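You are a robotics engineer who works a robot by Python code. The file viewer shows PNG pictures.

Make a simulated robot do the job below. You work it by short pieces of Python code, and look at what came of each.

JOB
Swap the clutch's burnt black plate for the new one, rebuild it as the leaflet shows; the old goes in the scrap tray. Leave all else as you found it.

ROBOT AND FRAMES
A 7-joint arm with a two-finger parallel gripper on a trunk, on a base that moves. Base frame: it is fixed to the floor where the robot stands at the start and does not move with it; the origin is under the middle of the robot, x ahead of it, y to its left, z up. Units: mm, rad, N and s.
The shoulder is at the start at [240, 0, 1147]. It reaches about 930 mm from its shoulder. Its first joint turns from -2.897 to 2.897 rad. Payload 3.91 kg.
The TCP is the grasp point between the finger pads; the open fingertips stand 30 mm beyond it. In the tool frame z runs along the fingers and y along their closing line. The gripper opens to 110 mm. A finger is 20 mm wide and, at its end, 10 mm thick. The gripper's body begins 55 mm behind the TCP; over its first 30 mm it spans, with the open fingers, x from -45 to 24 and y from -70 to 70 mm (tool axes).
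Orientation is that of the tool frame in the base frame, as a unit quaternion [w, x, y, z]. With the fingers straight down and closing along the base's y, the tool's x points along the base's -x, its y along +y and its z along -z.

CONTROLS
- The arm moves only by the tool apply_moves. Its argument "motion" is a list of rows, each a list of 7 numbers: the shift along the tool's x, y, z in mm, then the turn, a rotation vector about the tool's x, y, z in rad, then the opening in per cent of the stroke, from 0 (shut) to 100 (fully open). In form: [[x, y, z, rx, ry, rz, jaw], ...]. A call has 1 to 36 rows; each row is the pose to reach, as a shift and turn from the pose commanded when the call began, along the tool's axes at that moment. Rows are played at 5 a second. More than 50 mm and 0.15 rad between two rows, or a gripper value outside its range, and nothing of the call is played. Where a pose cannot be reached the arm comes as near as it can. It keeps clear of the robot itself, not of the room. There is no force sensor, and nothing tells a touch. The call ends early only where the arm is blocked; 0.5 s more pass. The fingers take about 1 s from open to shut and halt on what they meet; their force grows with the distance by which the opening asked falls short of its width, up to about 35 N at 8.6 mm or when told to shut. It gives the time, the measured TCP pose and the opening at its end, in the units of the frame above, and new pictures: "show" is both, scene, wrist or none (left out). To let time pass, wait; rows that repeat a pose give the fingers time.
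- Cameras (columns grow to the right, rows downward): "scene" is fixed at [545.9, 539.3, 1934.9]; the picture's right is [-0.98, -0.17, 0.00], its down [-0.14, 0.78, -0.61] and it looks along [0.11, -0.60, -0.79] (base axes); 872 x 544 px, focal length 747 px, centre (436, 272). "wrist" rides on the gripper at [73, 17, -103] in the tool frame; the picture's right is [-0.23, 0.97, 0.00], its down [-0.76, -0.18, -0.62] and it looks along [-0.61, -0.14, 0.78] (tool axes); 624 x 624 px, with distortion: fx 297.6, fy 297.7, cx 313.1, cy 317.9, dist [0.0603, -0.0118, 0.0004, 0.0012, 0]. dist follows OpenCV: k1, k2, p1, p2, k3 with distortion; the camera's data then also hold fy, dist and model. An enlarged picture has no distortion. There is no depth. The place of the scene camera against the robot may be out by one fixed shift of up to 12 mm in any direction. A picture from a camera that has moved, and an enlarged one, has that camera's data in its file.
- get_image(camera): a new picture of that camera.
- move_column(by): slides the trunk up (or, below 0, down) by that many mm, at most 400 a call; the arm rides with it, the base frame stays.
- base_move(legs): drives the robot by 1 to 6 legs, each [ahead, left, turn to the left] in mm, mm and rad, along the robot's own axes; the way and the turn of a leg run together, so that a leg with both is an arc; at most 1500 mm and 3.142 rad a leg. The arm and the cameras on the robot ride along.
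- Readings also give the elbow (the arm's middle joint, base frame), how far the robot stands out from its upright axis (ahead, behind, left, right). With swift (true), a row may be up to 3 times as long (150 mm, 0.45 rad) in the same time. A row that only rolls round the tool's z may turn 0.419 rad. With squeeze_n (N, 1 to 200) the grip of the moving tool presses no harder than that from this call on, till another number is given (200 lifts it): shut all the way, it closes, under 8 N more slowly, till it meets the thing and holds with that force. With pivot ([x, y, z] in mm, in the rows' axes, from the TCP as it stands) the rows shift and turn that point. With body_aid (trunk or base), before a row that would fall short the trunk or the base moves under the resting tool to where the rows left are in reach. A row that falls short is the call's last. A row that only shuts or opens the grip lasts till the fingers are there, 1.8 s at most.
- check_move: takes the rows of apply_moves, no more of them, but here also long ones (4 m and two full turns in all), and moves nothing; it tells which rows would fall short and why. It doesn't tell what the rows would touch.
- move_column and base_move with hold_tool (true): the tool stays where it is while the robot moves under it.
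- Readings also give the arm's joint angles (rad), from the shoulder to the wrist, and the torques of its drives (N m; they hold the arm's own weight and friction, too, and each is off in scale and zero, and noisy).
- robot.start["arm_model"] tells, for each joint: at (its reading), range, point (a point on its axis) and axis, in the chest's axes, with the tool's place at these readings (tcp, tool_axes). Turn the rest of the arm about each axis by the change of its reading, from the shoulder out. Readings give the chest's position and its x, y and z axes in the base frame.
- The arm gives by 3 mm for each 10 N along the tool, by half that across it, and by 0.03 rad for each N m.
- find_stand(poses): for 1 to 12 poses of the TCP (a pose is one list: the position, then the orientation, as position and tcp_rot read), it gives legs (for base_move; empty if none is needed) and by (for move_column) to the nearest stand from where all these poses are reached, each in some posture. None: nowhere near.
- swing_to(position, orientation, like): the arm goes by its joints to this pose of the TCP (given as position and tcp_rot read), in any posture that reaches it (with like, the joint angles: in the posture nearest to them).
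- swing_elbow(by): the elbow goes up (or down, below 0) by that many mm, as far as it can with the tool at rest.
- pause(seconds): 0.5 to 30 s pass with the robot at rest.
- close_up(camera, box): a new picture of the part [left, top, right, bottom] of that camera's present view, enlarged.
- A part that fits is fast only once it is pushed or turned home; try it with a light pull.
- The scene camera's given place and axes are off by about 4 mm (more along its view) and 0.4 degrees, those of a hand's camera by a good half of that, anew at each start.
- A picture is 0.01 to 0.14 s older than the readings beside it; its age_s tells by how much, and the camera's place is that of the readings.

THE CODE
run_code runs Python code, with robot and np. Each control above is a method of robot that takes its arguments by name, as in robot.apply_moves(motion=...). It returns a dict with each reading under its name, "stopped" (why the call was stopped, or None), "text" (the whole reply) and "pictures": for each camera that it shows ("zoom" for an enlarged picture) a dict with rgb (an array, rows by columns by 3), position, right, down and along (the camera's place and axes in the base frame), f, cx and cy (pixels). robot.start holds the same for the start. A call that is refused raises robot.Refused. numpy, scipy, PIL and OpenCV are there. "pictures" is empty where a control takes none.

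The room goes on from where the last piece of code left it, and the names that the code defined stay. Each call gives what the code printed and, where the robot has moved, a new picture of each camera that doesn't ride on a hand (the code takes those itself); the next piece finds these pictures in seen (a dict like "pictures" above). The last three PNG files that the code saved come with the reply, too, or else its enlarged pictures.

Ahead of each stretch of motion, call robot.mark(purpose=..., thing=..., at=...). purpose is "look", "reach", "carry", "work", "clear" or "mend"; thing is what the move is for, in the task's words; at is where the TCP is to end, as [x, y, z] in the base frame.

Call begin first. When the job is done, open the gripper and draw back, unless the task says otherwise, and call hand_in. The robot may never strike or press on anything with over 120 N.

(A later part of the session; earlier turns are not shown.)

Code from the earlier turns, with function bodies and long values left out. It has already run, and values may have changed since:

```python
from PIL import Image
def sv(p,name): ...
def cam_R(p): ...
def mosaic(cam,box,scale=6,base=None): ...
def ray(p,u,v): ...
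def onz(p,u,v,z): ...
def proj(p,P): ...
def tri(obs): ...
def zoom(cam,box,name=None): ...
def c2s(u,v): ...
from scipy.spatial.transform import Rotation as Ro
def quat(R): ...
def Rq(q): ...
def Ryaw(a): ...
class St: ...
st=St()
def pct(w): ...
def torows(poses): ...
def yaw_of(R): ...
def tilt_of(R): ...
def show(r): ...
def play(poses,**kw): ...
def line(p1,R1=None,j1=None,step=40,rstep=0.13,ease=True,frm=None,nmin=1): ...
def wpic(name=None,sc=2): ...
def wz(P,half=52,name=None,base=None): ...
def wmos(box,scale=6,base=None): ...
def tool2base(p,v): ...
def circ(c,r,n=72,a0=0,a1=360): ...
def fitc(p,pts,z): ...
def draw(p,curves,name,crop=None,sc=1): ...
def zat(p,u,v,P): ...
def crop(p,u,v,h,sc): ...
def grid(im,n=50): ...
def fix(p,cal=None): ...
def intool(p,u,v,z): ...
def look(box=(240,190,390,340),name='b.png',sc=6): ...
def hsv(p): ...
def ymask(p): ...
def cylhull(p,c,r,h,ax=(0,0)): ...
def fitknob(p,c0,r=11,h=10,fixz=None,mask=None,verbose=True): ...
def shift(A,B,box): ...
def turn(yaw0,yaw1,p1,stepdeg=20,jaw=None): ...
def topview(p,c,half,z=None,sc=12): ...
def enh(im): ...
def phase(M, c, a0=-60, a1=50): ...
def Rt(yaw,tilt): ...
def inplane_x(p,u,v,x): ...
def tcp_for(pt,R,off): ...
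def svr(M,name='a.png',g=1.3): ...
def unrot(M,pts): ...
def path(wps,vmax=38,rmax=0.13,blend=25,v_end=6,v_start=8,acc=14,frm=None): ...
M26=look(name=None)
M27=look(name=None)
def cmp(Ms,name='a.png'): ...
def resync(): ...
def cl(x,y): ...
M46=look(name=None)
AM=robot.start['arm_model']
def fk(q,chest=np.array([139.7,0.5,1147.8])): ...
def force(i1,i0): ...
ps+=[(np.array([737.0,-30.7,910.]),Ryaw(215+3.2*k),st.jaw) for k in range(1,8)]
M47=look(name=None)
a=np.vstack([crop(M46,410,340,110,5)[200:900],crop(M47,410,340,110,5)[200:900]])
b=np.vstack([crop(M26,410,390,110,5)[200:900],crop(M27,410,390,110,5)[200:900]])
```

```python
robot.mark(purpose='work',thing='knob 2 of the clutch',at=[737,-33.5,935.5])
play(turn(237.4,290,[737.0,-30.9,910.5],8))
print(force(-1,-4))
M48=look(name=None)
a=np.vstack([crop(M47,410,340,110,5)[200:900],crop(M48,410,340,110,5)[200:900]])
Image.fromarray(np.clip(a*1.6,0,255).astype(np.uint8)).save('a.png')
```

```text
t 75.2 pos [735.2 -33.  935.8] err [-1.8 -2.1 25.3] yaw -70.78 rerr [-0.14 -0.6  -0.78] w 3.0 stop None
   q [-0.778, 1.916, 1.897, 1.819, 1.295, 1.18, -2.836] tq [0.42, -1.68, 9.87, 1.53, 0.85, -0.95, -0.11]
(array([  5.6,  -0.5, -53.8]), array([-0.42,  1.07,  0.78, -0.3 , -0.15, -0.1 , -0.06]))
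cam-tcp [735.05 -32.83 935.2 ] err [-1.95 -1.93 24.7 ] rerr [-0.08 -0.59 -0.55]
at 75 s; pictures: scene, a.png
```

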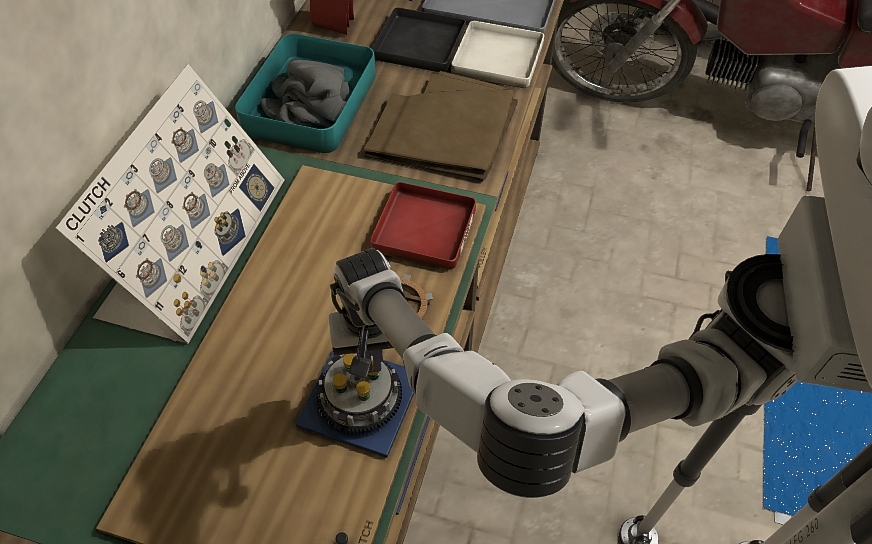

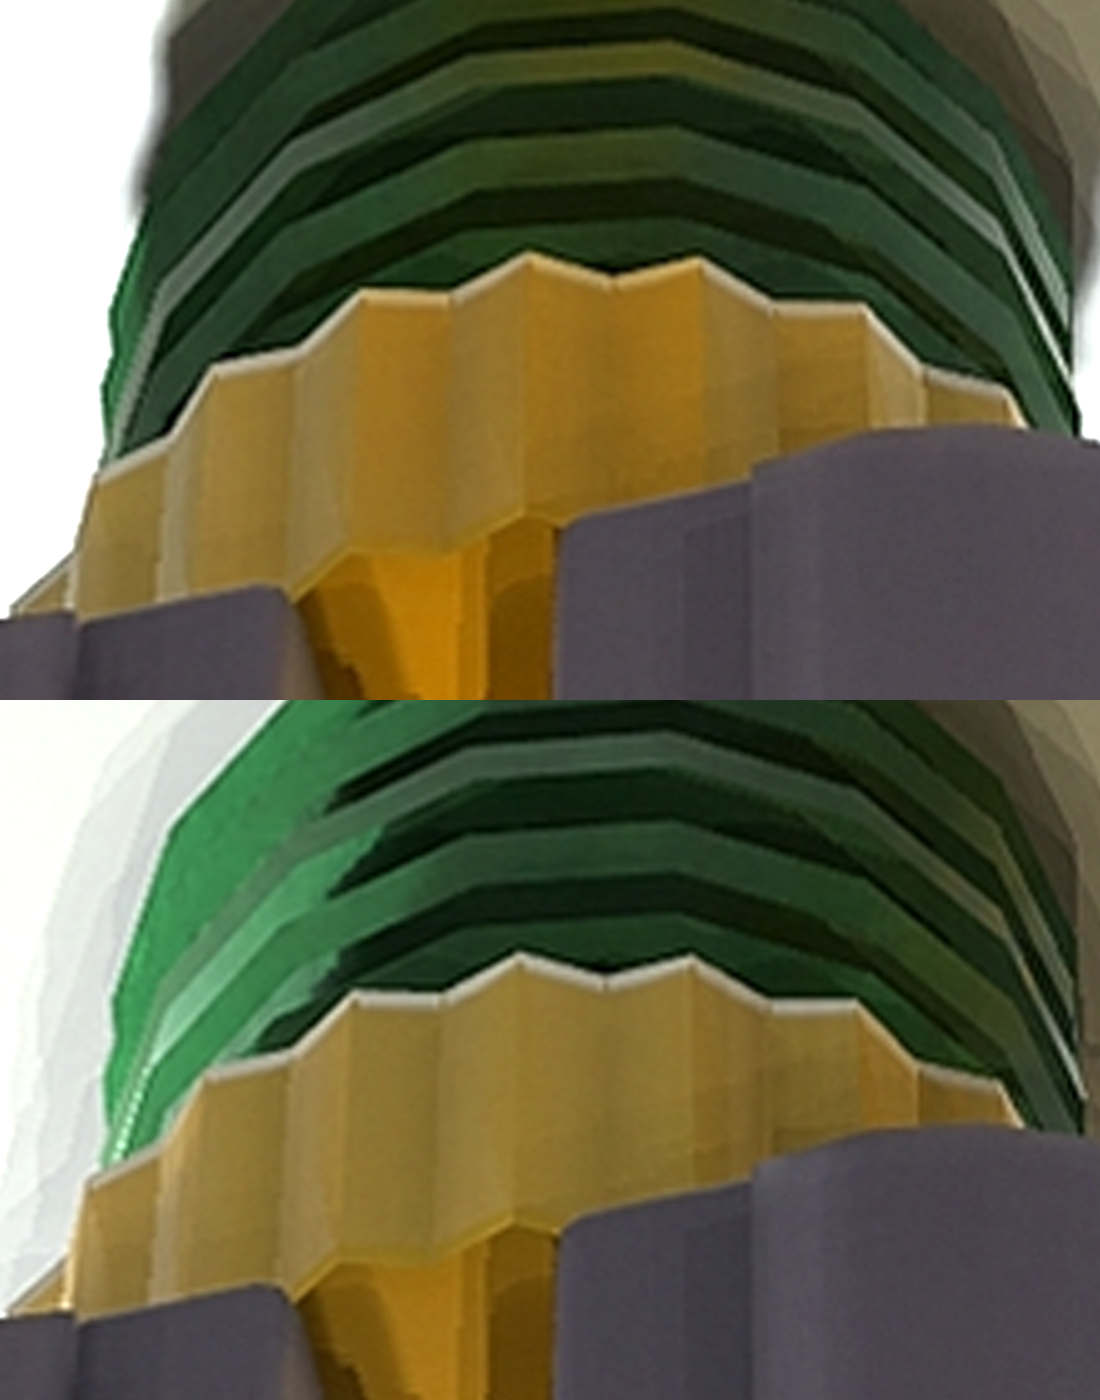

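```python
def roll(y0,y1,p1=None,jaw=None,frm=None,stepdeg=23.5):
    p0,_,j0=frm or (st.p,st.R,st.jaw)
    p1=p0 if p1 is None else np.array(p1,float);jaw=j0 if jaw is None else jaw
    n=max(1,int(np.ceil(abs(y1-y0)/stepdeg)))
    return [(p0+(p1-p0)*k/n,Ryaw(y0+(y1-y0)*k/n),jaw) for k in range(1,n+1)]
robot.mark(purpose='reach',thing='knob 2 of the clutch',at=[737,-33.7,925])
p2=np.array([737.0,-33.6,941.])
ps=[(np.array([737,-32,925.]),st.R,st.jaw),(np.array([737,-33.6,937.]),st.R,st.jaw),(p2,st.R,pct(27))]
ps+=roll(290,-30,frm=ps[-1])
try:
    play(ps)
except robot.Refused as e: print(e)
M49=look()
```

```text
t 79.0 pos [736.5 -35.5 943.3] err [-0.5 -1.9  2.3] yaw -30.49 rerr [-0.25 -0.05 -0.49] w 26.9 stop None
   q [-0.838, 1.676, 1.665, 1.82, 1.491, 1.45, 2.7] tq [0.88, 13.94, -9.37, -0.65, -0.03, 0.0, -0.15]
cam-tcp [736.26 -33.97 942.03] err [-0.74 -0.37  1.03] rerr [-0.22 -0.03 -0.47]
at 79 s; pictures: scene, b.png
```

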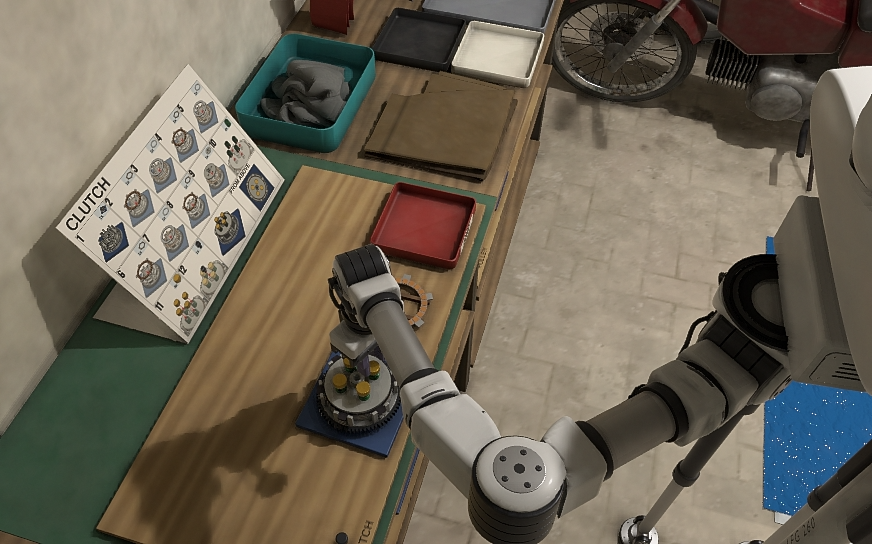

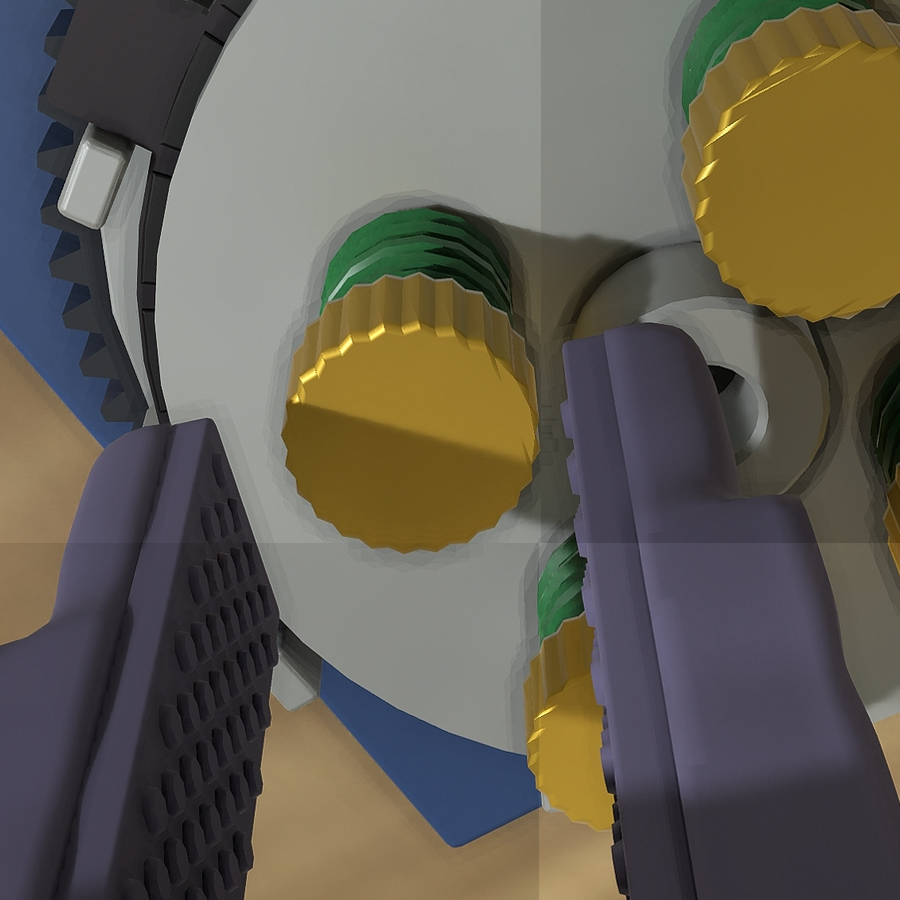

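```python
st.p=st.p+np.array([0,0,0.8])
v=intool(M49,410,440,36.4);print(v)
tg=st.p+st.R@np.array([v[0],v[1],0]);tg[2]=925.3;print(tg)
play(line(tg,step=8)+[(tg,st.R,0)])
i0=len(st.log)-1
M50=look(name=None)
robot.mark(purpose='work',thing='knob 2 of the clutch',at=[float(x) for x in tg+[0,0,1]])
play(turn(-30,-7.5,tg+[0,0,2.5],7.5))
print(force(-1,i0))
M51=look(name=None)
Image.fromarray(np.hstack([M50['rgb'],M51['rgb']])).save('a.png')
```

```text
[ 1.06731157 -0.10629715 36.4       ]
[736.02253249 -33.15840024 925.3       ]
t 80.5 pos [736.1 -34.3 924. ] err [ 0.08 -1.14 -1.3 ] yaw -29.91 rerr [-0.11  0.03  0.09] w 20.4 stop None
   q [-0.834, 1.656, 1.695, 1.822, 1.518, 1.429, 2.686] tq [1.13, 14.52, -9.48, 0.35, -0.14, -0.05, -0.08]
cam-tcp [735.53 -33.42 924.75] err [-0.49 -0.27 -0.55] rerr [-0.04 -0.02  0.08]
t 81.5 pos [736.1 -34.5 924.1] err [ 0.08 -1.34 -3.7 ] yaw -7.80 rerr [ 0.01  0.11 -0.3 ] w 20.4 stop None
   q [-0.834, 1.658, 1.689, 1.824, 1.515, 1.435, 2.297] tq [0.36, 17.34, -12.53, -0.83, 0.3, -0.18, -0.06]
(array([2. , 0.8, 7.4]), array([-0.31,  0.05,  0.04, -0.19, -0.05, -0.03,  0.02]))
cam-tcp [736.38 -34.71 924.38] err [ 0.36 -1.55 -3.42] rerr [-0.06  0.04 -0.15]
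at 81 s; pictures: scene, a.png
```

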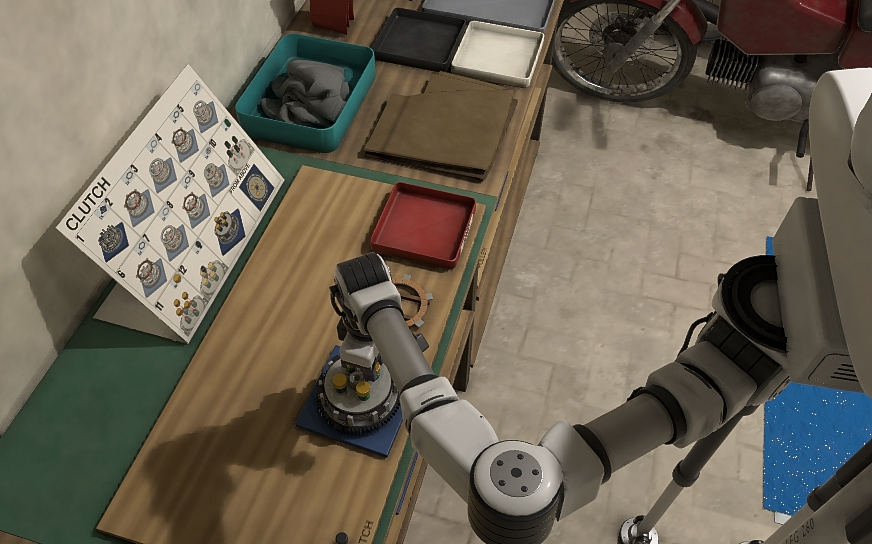

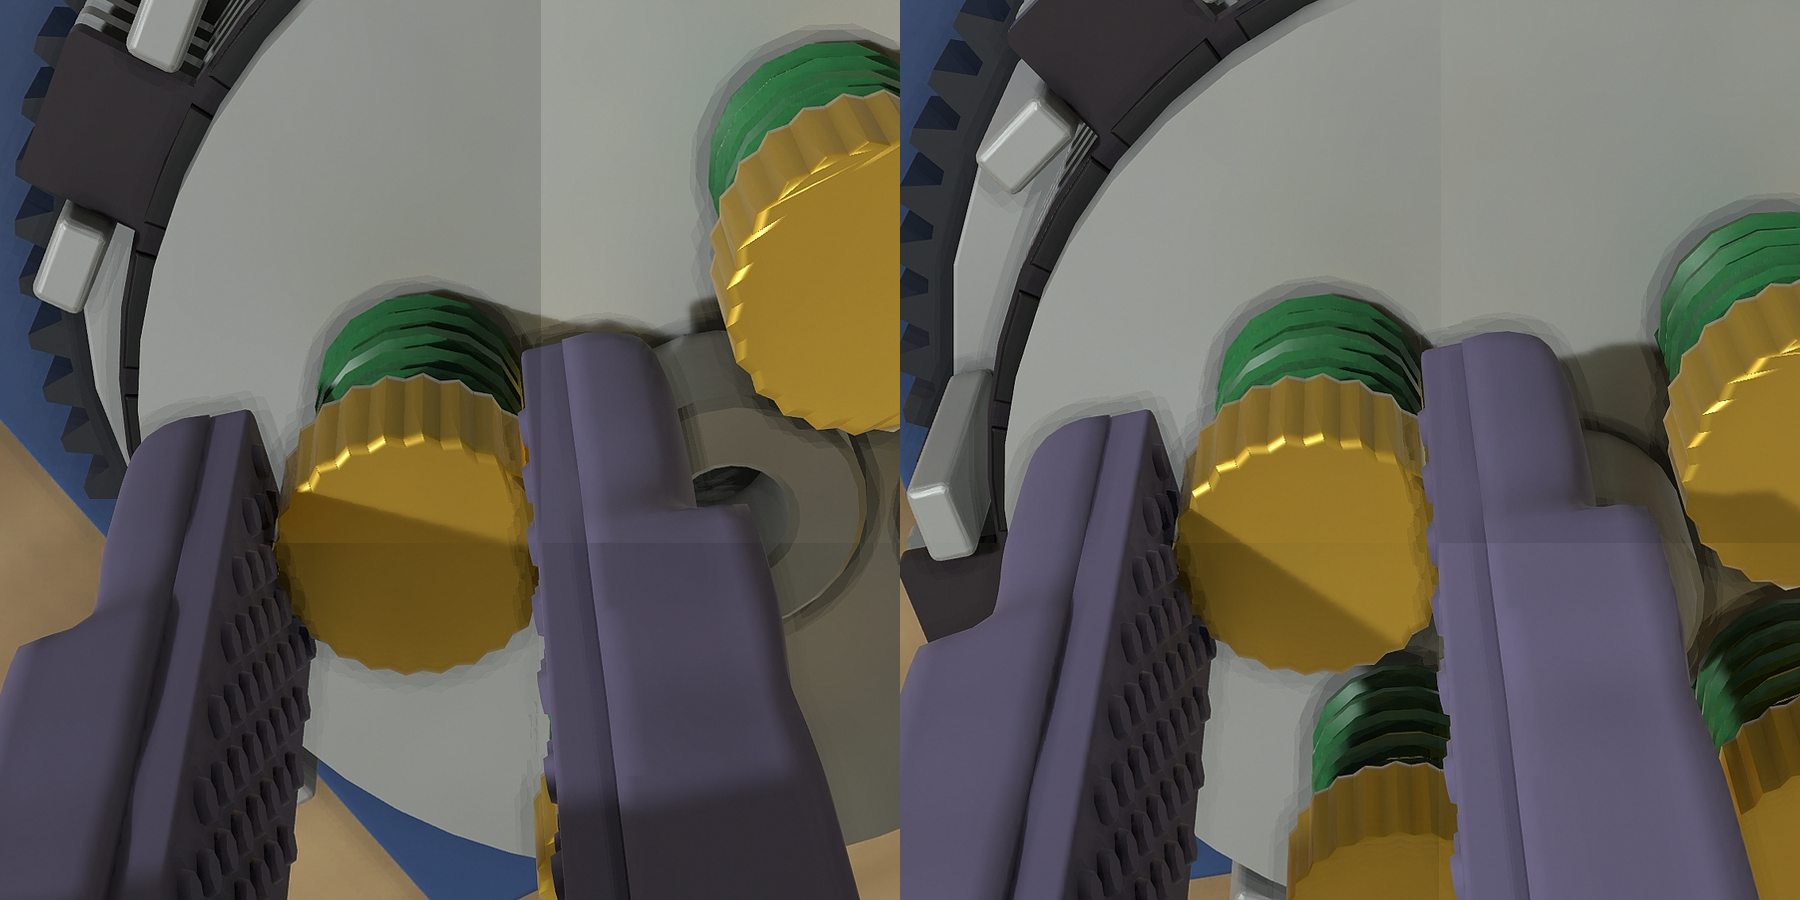

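```python
robot.mark(purpose='work',thing='knob 2 of the clutch',at=[736,-33.8,929])
play(roll(-7.5,130,[736.0,-33.9,928.3]))
print(force(-1,i0))
M52=look()
```

```text
t 83.1 pos [736.6 -34.1 925. ] err [ 0.6 -0.2 -3.3] yaw 130.20 rerr [-0.05 -0.1   0.2 ] w 20.4 stop None
   q [-0.826, 1.71, 1.735, 1.822, 1.477, 1.377, -0.108] tq [1.17, 16.62, -12.19, -0.09, -0.53, 0.1, -0.06]
(array([-1.4, -0.1,  7.8]), array([-0.08, -0.06,  0.06, -0.63, -0.1 , -0.01,  0.02]))
cam-tcp [736.61 -34.95 924.8 ] err [ 0.61 -1.05 -3.5 ] rerr [ 0.   -0.17  0.37]
at 83 s; pictures: scene, b.png
```

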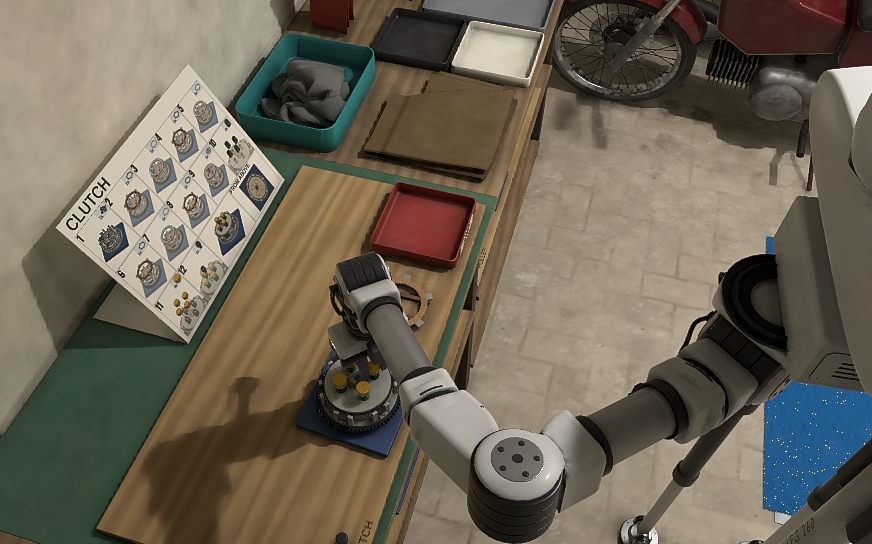

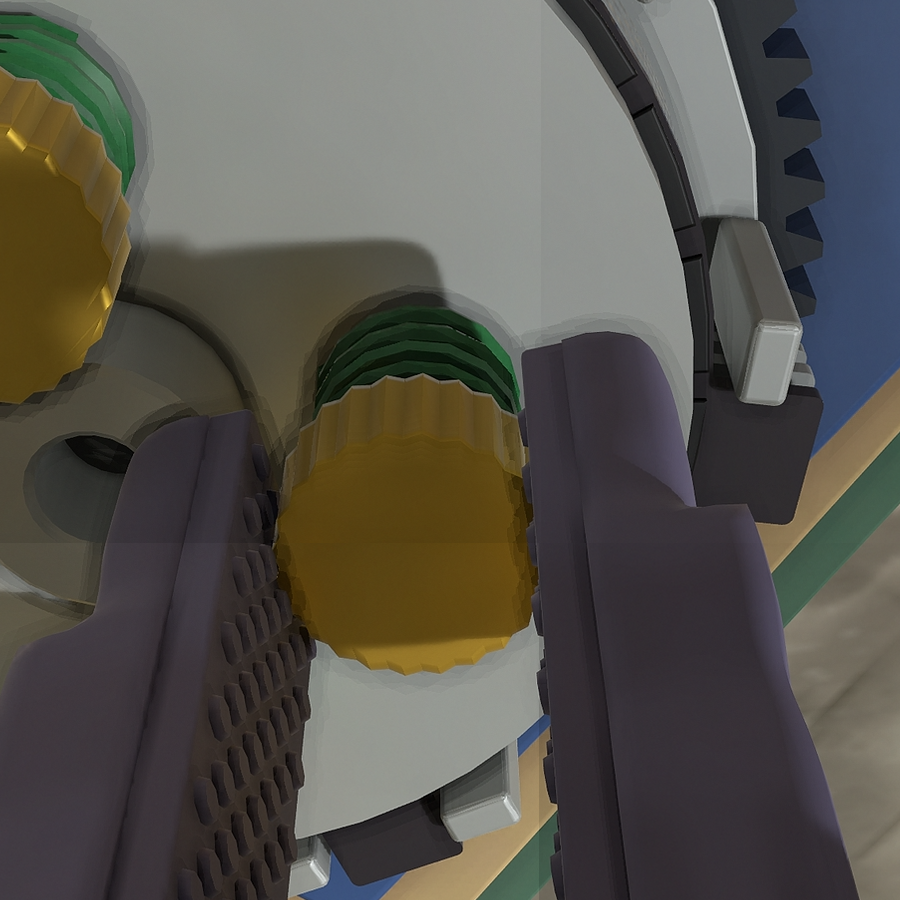

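```python
play(roll(130,285,[736.0,-33.9,928.9]))
print(force(-1,i0))
M53=look()
```

```text
t 84.9 pos [736.5 -34.1 925.3] err [ 0.5 -0.2 -3.6] yaw -75.05 rerr [-0.02  0.16 -0.05] w 20.4 stop None
   q [-0.799, 1.829, 1.831, 1.822, 1.374, 1.264, -2.789] tq [2.42, 16.43, -12.39, -0.8, -0.58, -0.24, -0.08]
(array([-0.5, -1.5,  7.6]), array([ 0.52, -0.16,  0.24, -1.08, -0.15,  0.03, -0.  ]))
cam-tcp [736.74 -34.58 925.16] err [ 0.74 -0.68 -3.74] rerr [0.11 0.15 0.12]
at 85 s; pictures: scene, b.png
```

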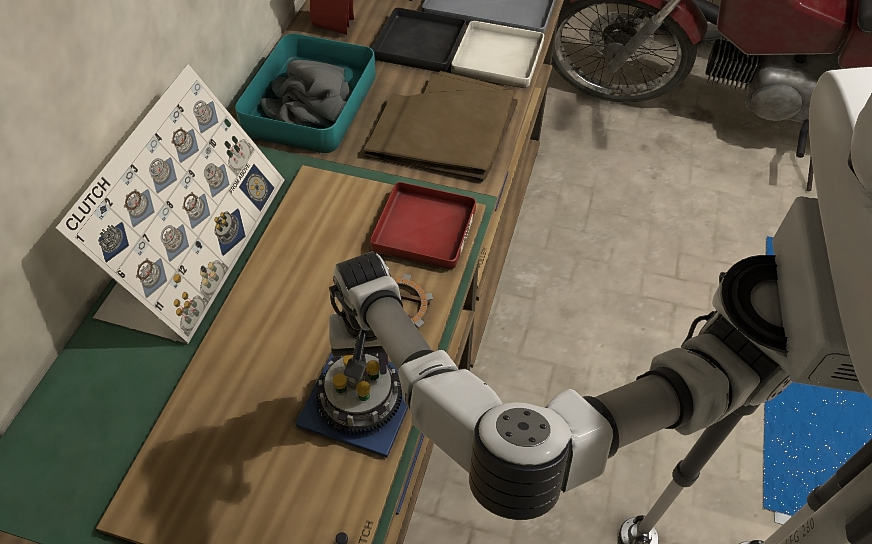

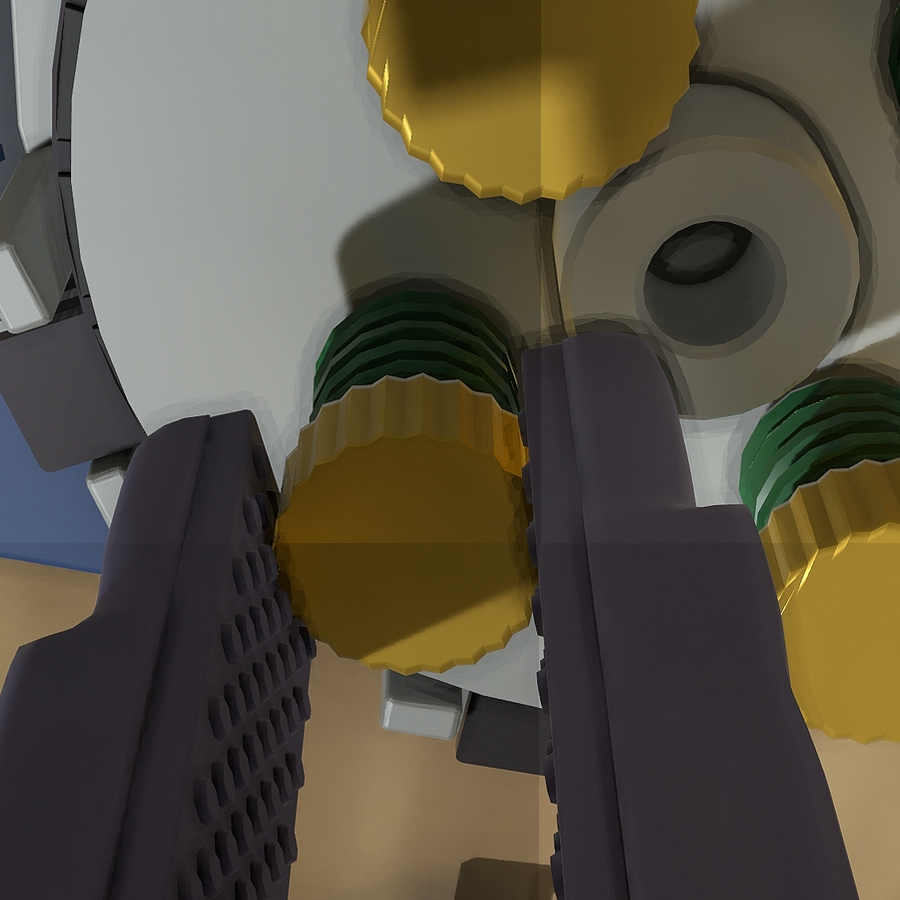

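```python
xy=np.array([736.2,-34.0])
def regrip(xy,z,y0,y1,w=26):
    p=np.array([*xy,z])
    ps=[(p,Ryaw(y0),0),(p,Ryaw(y0),pct(w))]
    ps+=roll(y0,y1,frm=ps[-1])
    ps+=[(p,Ryaw(y1),0)]
    return ps
robot.mark(purpose='work',thing='knob 2 of the clutch',at=[736.2,-34,929])
play(regrip(xy,925.8,285,-35))
i0=len(st.log)-1
play(roll(-35,125,[*xy,929.5]))
print(force(-1,i0))
M54=look()
```

```text
t 89.3 pos [736.5 -34.5 925.2] err [ 0.3 -0.5 -0.6] yaw -35.38 rerr [ 0.03  0.11 -0.38] w 20.6 stop None
   q [-0.833, 1.663, 1.695, 1.82, 1.511, 1.429, 2.782] tq [1.17, 14.24, -9.3, 0.47, -0.26, 0.03, -0.11]
t 91.2 pos [736.5 -34.6 925.7] err [ 0.3 -0.6 -3.8] yaw 125.33 rerr [0.   0.   0.33] w 20.3 stop None
   q [-0.827, 1.716, 1.737, 1.824, 1.471, 1.374, -0.021] tq [0.86, 16.39, -11.71, 0.0, -0.54, 0.17, -0.06]
(array([-1.1,  0.1,  7.2]), array([-0.28,  0.08,  0.12, -0.49, -0.09, -0.03,  0.05]))
cam-tcp [736.51 -34.61 925.35] err [ 0.31 -0.61 -4.15] rerr [-0.06 -0.18  0.36]
at 91 s; pictures: scene, b.png
```

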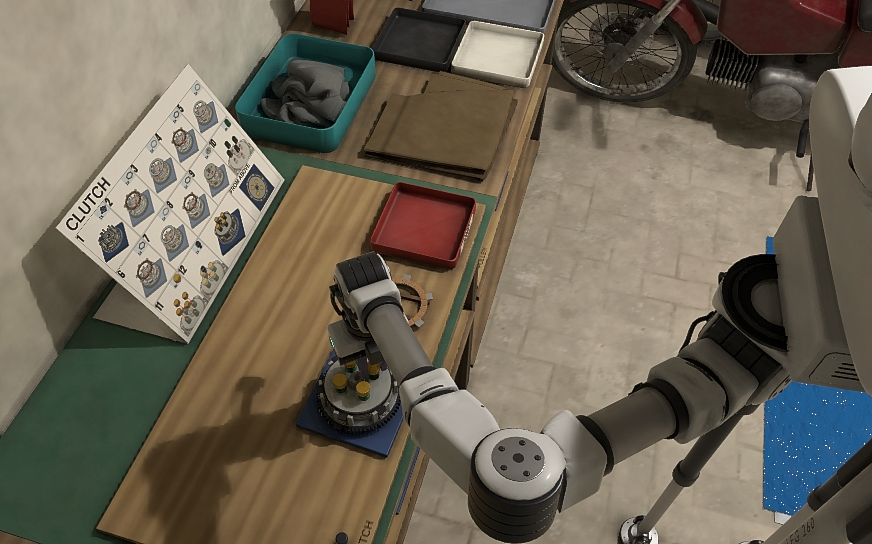

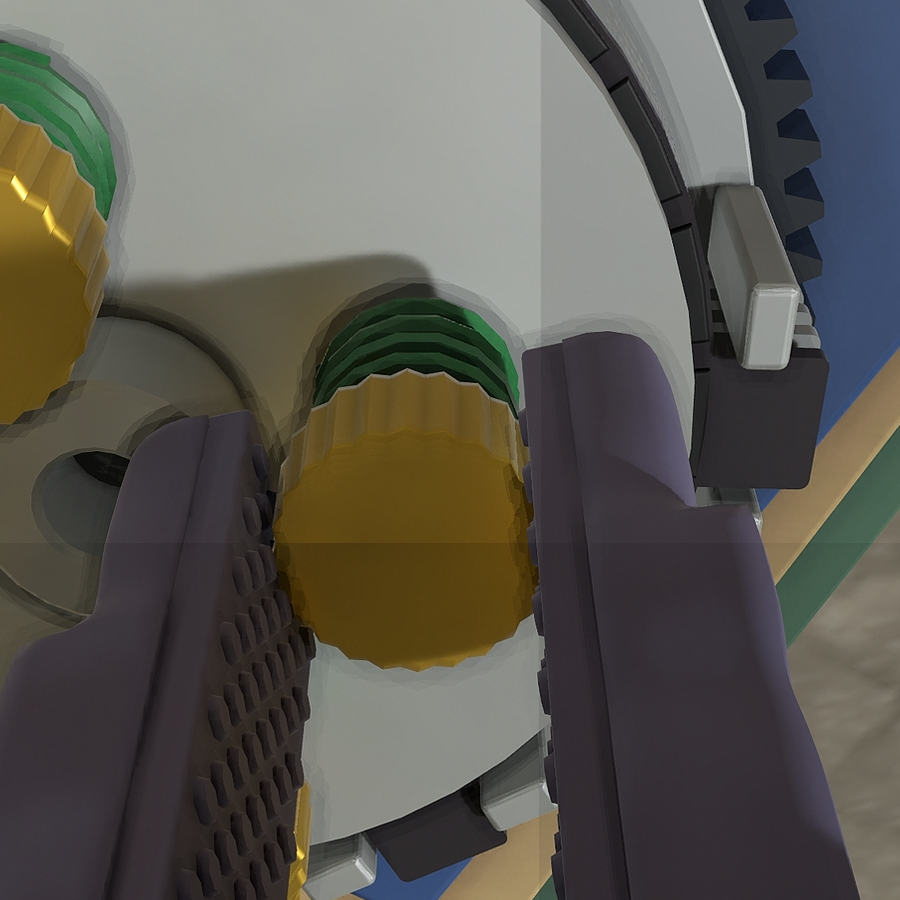

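```python
play(roll(125,290,[*xy,929.8]))
print(force(-1,i0))
M55=look()
```

```text
t 93.1 pos [736.  -34.6 926.1] err [-0.2 -0.6 -3.7] yaw -70.05 rerr [ 0.16  0.03 -0.05] w 20.3 stop None
   q [-0.798, 1.831, 1.841, 1.822, 1.377, 1.251, -2.878] tq [1.11, 17.26, -12.13, -1.34, -0.55, 0.3, -0.09]
(array([-1. ,  0.7,  9.7]), array([ 0.26, -0.06,  0.35, -1.27, -0.2 ,  0.  ,  0.02]))
cam-tcp [736.02 -34.21 926.11] err [-0.18 -0.21 -3.69] rerr [-0.02  0.05  0.08]
at 93 s; pictures: scene, b.png
```

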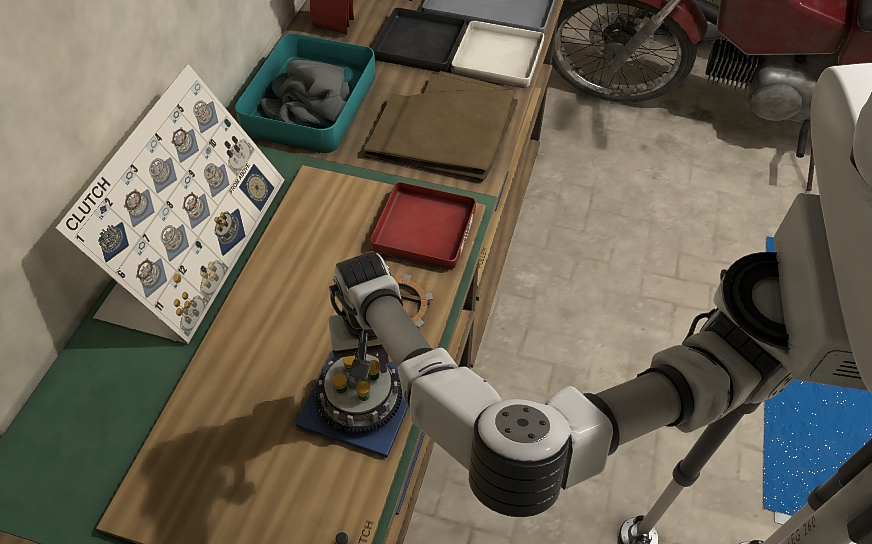

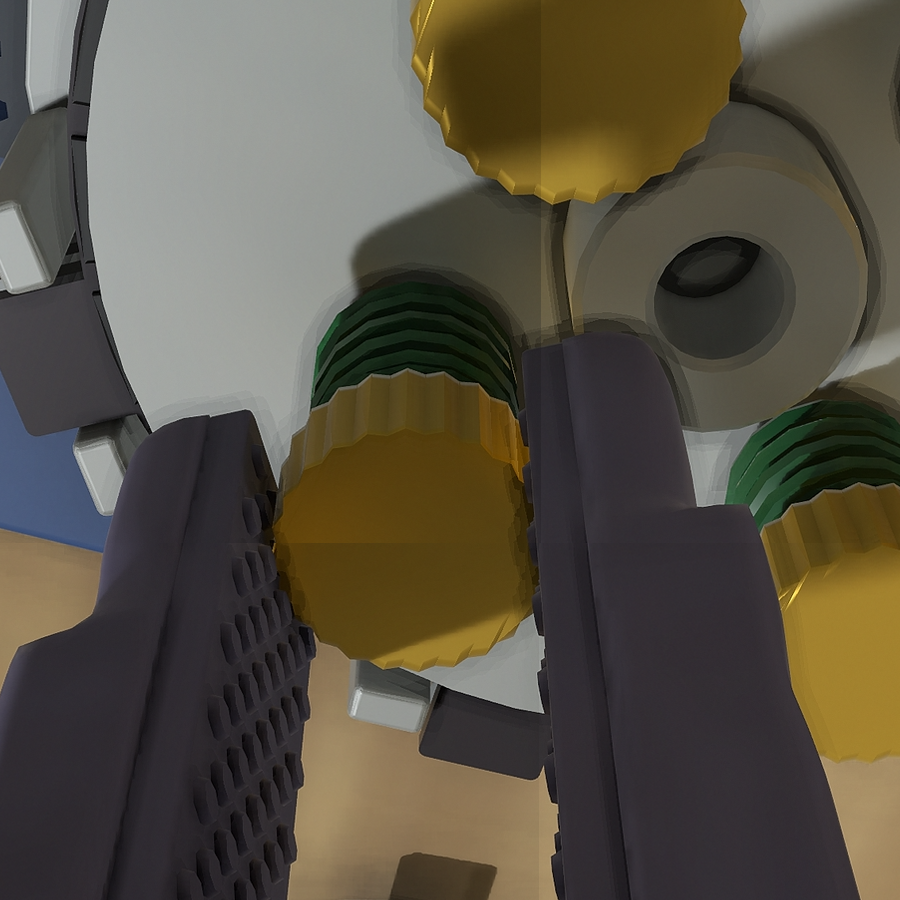

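```python
tot=715
play(regrip(xy,926.7,290,-35))
i0=len(st.log)-1
y=-35
for y1,z in ((59,930.2),(176,930.5),(290,930.8)):
    play(roll(y,y1,[*xy,z]));tot+=y1-y;y=y1
    F=force(-1,i0)[0];print(tot,F)
    if F[2]<3.5: print('free');break
M56=look()
```

```text
t 97.8 pos [736.1 -34.6 926.6] err [-0.1 -0.6 -0.1] yaw -35.28 rerr [ 0.07 -0.14 -0.28] w 20.2 stop None
   q [-0.834, 1.655, 1.686, 1.82, 1.517, 1.44, 2.78] tq [1.25, 14.28, -9.3, 0.18, -0.2, -0.02, -0.09]
t 99.1 pos [736.2 -34.8 927.2] err [ 0.  -0.8 -3. ] yaw 58.82 rerr [ 0.    0.   -0.18] w 20.2 stop None
   q [-0.829, 1.681, 1.71, 1.819, 1.497, 1.412, 1.138] tq [2.35, 16.57, -13.28, -0.59, -0.17, -0.6, -0.06]
809 [ 1.7 -1.9  8.2]
t 100.4 pos [736.2 -34.8 927.6] err [ 0.  -0.8 -2.9] yaw 175.76 rerr [ 0.    0.   -0.24] w 20.2 stop None
   q [-0.82, 1.742, 1.759, 1.82, 1.447, 1.347, -0.895] tq [1.21, 16.83, -12.59, -1.18, -0.21, -0.18, -0.03]
926 [ 0.7 -0.2  8.3]
t 101.9 pos [735.6 -33.7 927.5] err [-0.6  0.3 -3.3] yaw -69.73 rerr [-0.07 -0.09  0.27] w 20.2 stop None
   q [-0.799, 1.845, 1.841, 1.826, 1.363, 1.244, -2.878] tq [0.91, 16.69, -11.38, -0.88, -0.46, 0.23, -0.05]
1040 [-1.1  0.6  7.5]
cam-tcp [735.04 -34.04 927.44] err [-1.16 -0.04 -3.36] rerr [-0.16 -0.16  0.33]
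at 102 s; pictures: scene, b.png
```

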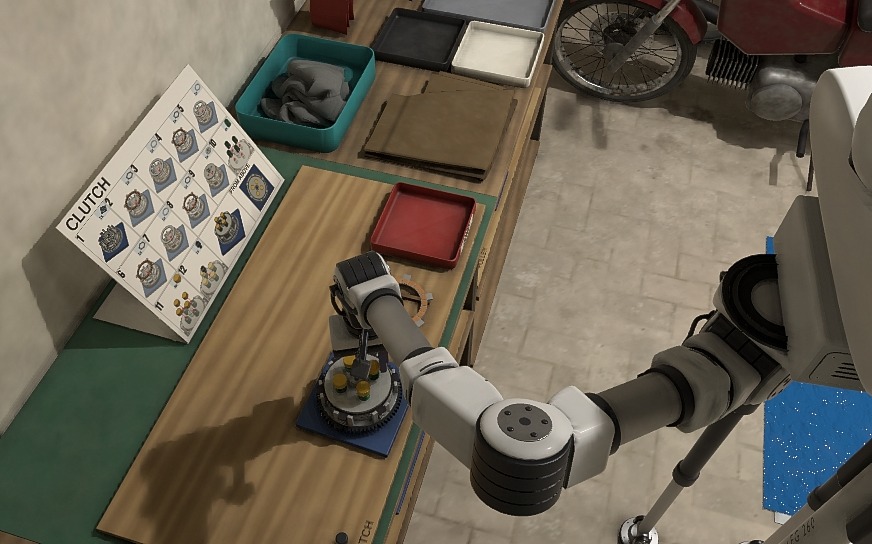

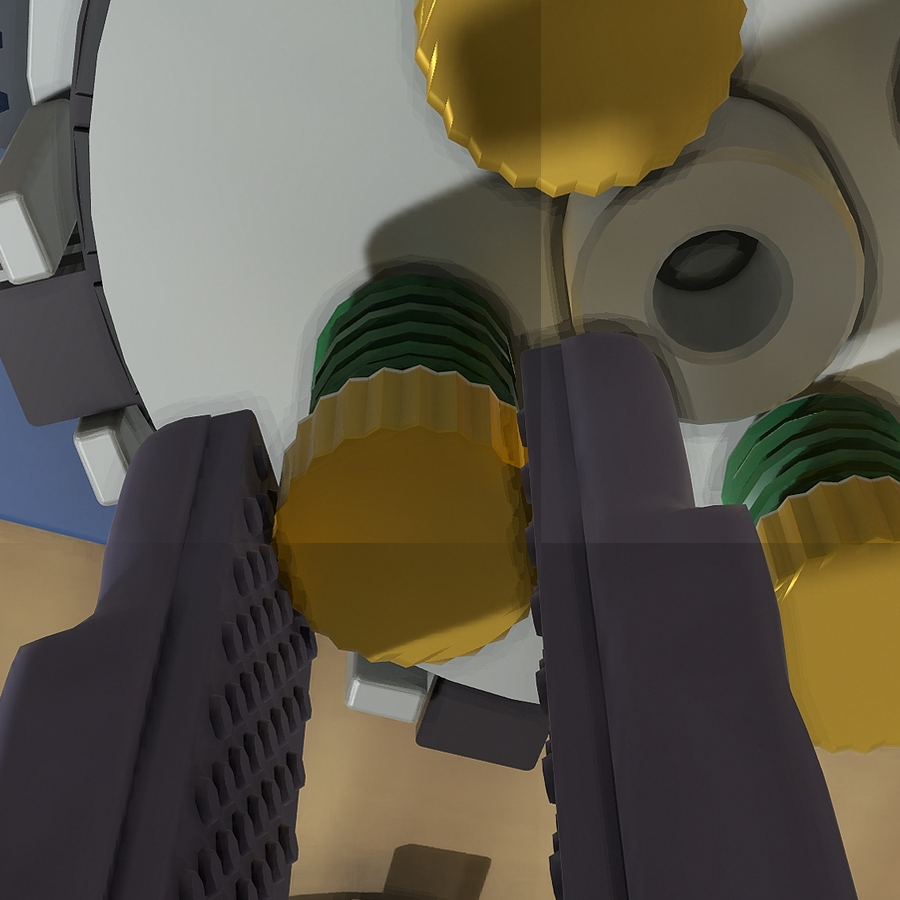

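```python
def zk(tot): return 924.9+tot/360*0.95
free=False
for stroke in range(3):
    play(regrip(xy,zk(tot),290,-35))
    i0=len(st.log)-1
    y=-35
    for y1 in (128,290):
        tot+=y1-y
        play(roll(y,y1,[*xy,zk(tot)+3.2]));y=y1
        F=force(-1,i0)[0];print(tot,F)
        if F[2]<3.5: print('free');free=True;break
    if free: break
M57=look()
```

```text
t 106.9 pos [735.9 -33.9 927. ] err [-0.3   0.1  -0.64] yaw -35.17 rerr [-0.14 -0.07 -0.17] w 20.1 stop None
   q [-0.834, 1.662, 1.693, 1.822, 1.511, 1.426, 2.779] tq [1.73, 13.96, -9.36, 0.7, -0.46, -0.1, -0.06]
t 108.7 pos [735.6 -33.7 927.5] err [-0.6   0.3  -3.77] yaw 127.79 rerr [ 0.15  0.05 -0.21] w 20.1 stop None
   q [-0.824, 1.724, 1.74, 1.822, 1.463, 1.37, -0.065] tq [2.17, 16.78, -12.79, -0.87, 0.05, -0.5, -0.04]
1203 [ 2.9 -0.2  7.6]
t 110.5 pos [735.8 -34.  928. ] err [-0.4  0.  -3.7] yaw -70.05 rerr [-0.07 -0.09 -0.05] w 20.1 stop None
   q [-0.792, 1.861, 1.855, 1.822, 1.346, 1.23, -2.868] tq [0.87, 17.0, -12.04, -2.91, 0.1, 0.06, -0.03]
1365 [2.5 2.4 8.7]
t 115.4 pos [735.8 -34.  927.5] err [-0.4  0.  -1. ] yaw -35.17 rerr [ 0.14  0.07 -0.17] w 20.2 stop None
   q [-0.831, 1.663, 1.688, 1.82, 1.511, 1.438, 2.777] tq [1.01, 13.79, -9.6, 0.08, -0.18, 0.05, -0.06]
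t 117.2 pos [736.8 -34.2 931.3] err [ 0.6  -0.2  -0.83] yaw 127.90 rerr [ 0.1   0.21 -0.1 ] w 20.2 stop None
   q [-0.822, 1.735, 1.738, 1.819, 1.449, 1.372, -0.059] tq [0.71, 14.39, -9.34, -0.86, 0.07, -0.09, -0.03]
1528 [ 1.4  0.4 -0.4]
free
cam-tcp [735.6  -35.02 931.34] err [-0.6  -1.02 -0.79] rerr [ 0.14  0.14 -0.05]
at 117 s; pictures: scene, b.png
```

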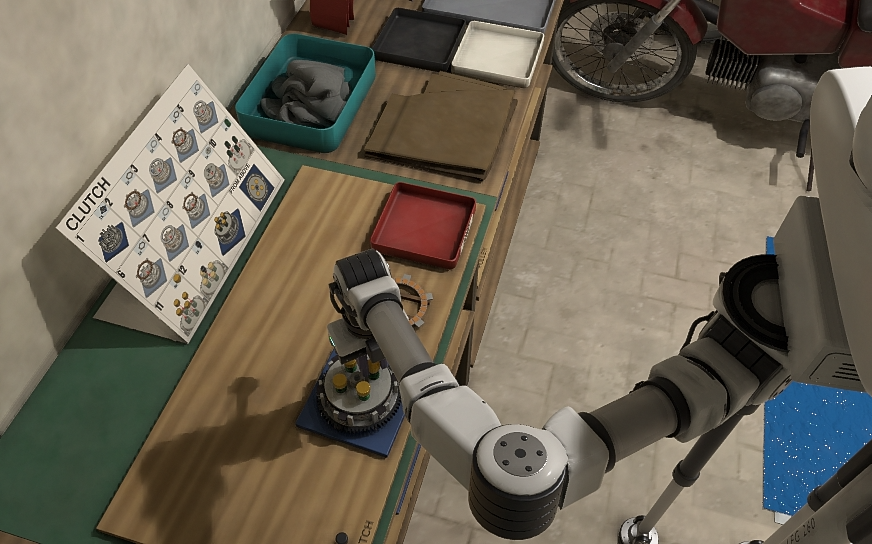

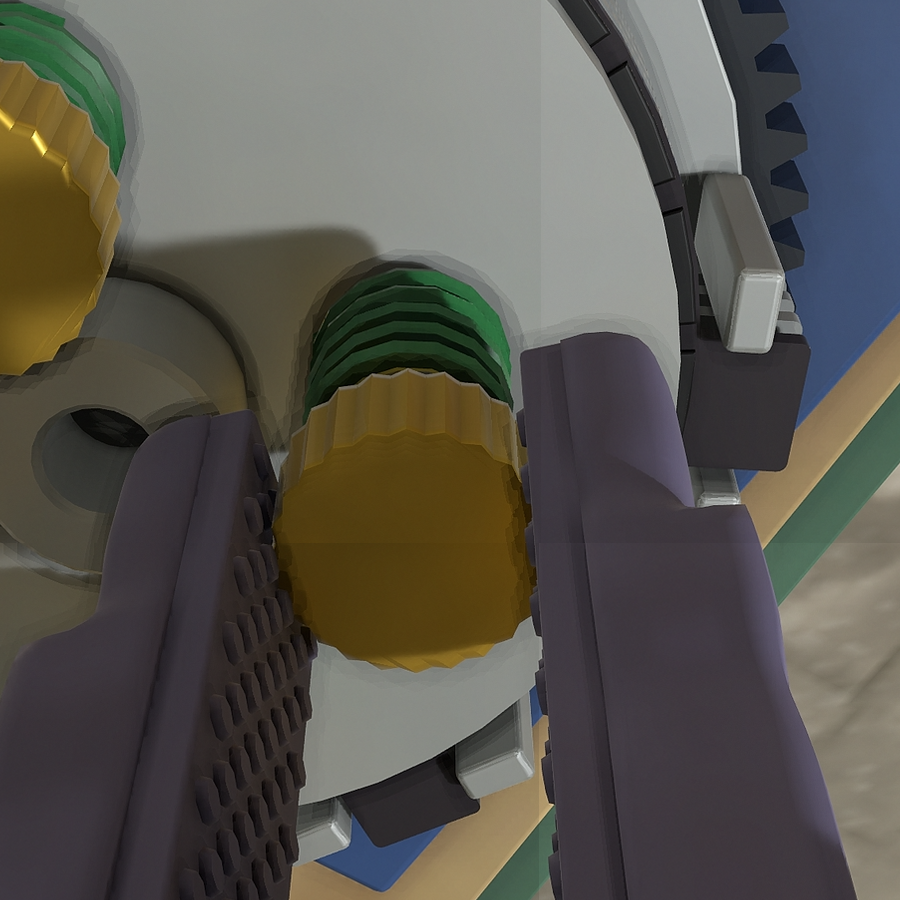

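```python
KP={'K2':np.array([735,115.]),'K3':np.array([780,110.]),'K4':np.array([825,105.]),'K1':np.array([870,100.])}
robot.mark(purpose='carry',thing='knob 2 of the clutch',at=[735,115,853])
ps=line([*xy,944],step=6,ease=False)
ps+=path([([*xy,966],),([*KP['K2'],950],Ryaw(110)),([*KP['K2'],859],)],frm=ps[-1],vmax=40,blend=30,v_start=10)
play(ps)
i0=len(st.log)-1
M58=look()
```

```text
t 119.9 pos [734.8 114.8 857.6] err [-0.2 -0.2 -1.4] yaw 110.11 rerr [0.23 0.12 0.11] w 20.2 stop None
   q [-1.077, 1.625, 1.841, 1.752, 1.567, 1.299, 0.55] tq [0.1, 14.86, -9.31, 0.16, 0.1, -0.09, -0.08]
cam-tcp [734.16 114.29 859.19] err [-0.84 -0.71  0.19] rerr [0.28 0.12 0.08]
at 120 s; pictures: scene, b.png
```

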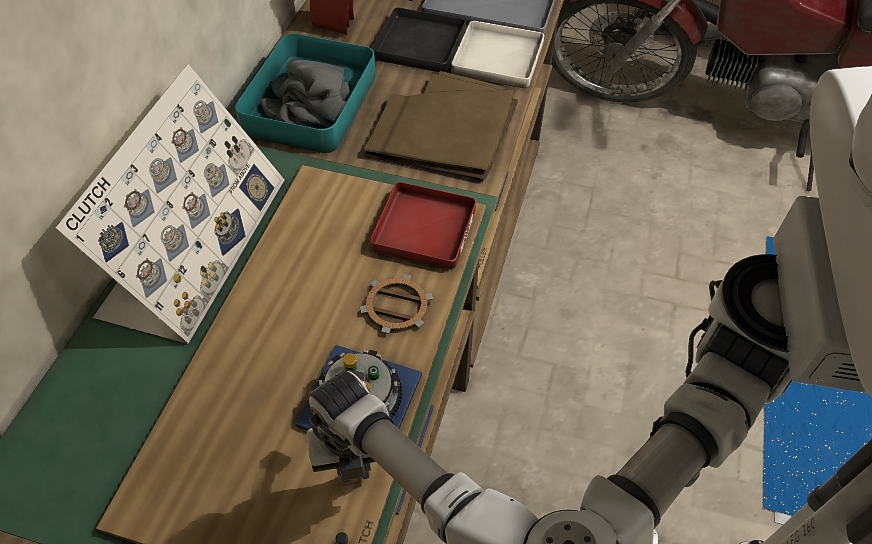

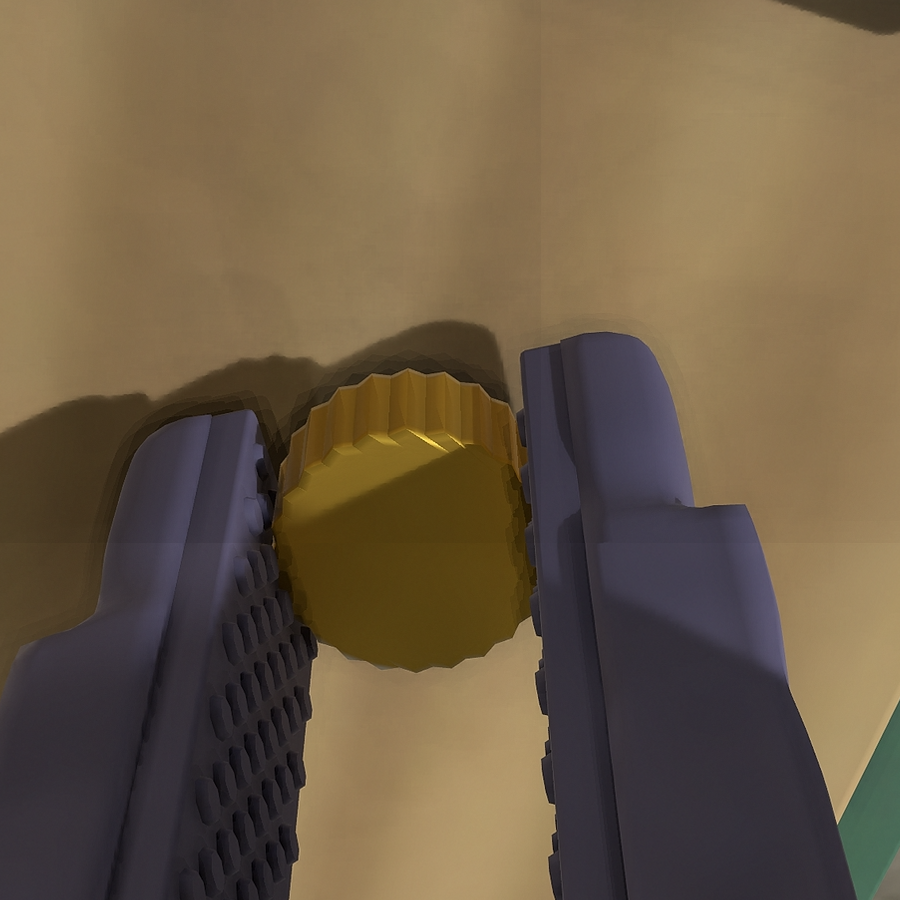

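```python
play(line([*KP['K2'],852],step=3))
print(force(-1,i0))
M59=look()
```

```text
t 121.0 pos [734.  113.5 851.4] err [-1.  -1.5 -0.6] yaw 110.11 rerr [0.32 0.06 0.11] w 20.2 stop None
   q [-1.075, 1.618, 1.852, 1.751, 1.578, 1.29, 0.55] tq [0.72, 14.75, -9.04, -0.16, 0.06, -0.05, -0.04]
(array([-0.1, -0. , -0.5]), array([ 0.62,  0.08,  0.06, -0.35, -0.03,  0.03,  0.04]))
cam-tcp [734.34 115.4  852.62] err [-0.66  0.4   0.62] rerr [0.24 0.04 0.2 ]
at 121 s; pictures: scene, b.png
```

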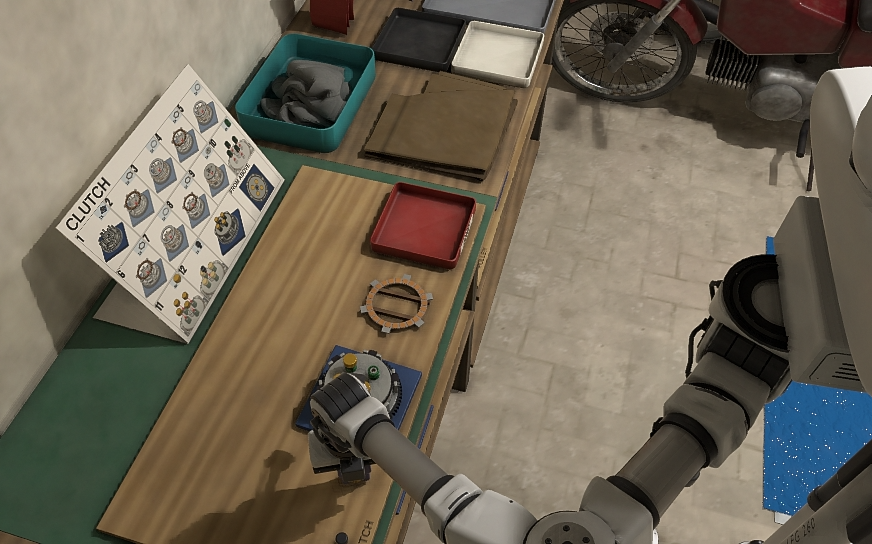

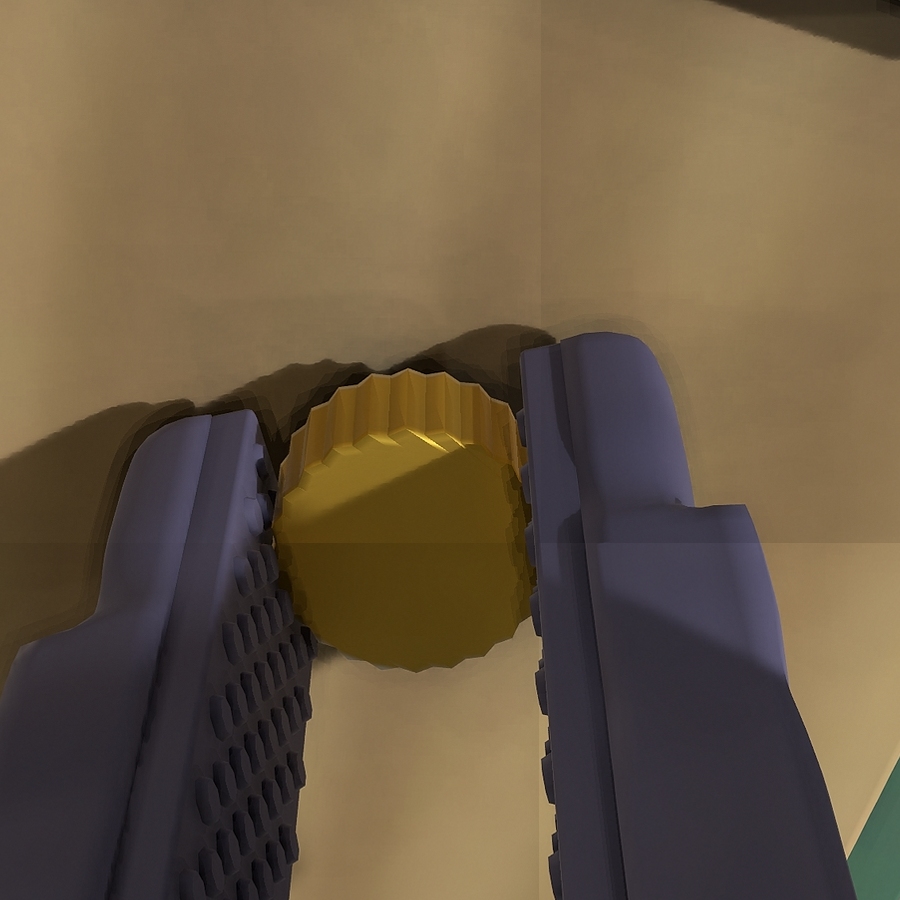

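```python
def touch(i0,step=1.2,n=4,thr=1.8):
    for k in range(n):
        p=st.p-[0,0,step]
        play([(p,st.R,st.jaw)])
        F=force(-1,i0)[0];print('F',F)
        if F[2]<-thr: return F
    return F
touch(i0)
M60=look()
```

```text
t 121.7 pos [734.5 113.6 851. ] err [-0.5 -1.4  0.2] yaw 110.11 rerr [0.23 0.12 0.11] w 20.2 stop None
   q [-1.072, 1.616, 1.852, 1.745, 1.576, 1.29, 0.552] tq [1.07, 14.38, -8.44, -0.33, 0.16, -0.17, -0.04]
F [ 0.6 -0.  -2.4]
cam-tcp [734.79 114.82 850.79] err [-0.21 -0.18 -0.01] rerr [0.2  0.13 0.27]
at 122 s; pictures: scene, b.png
```

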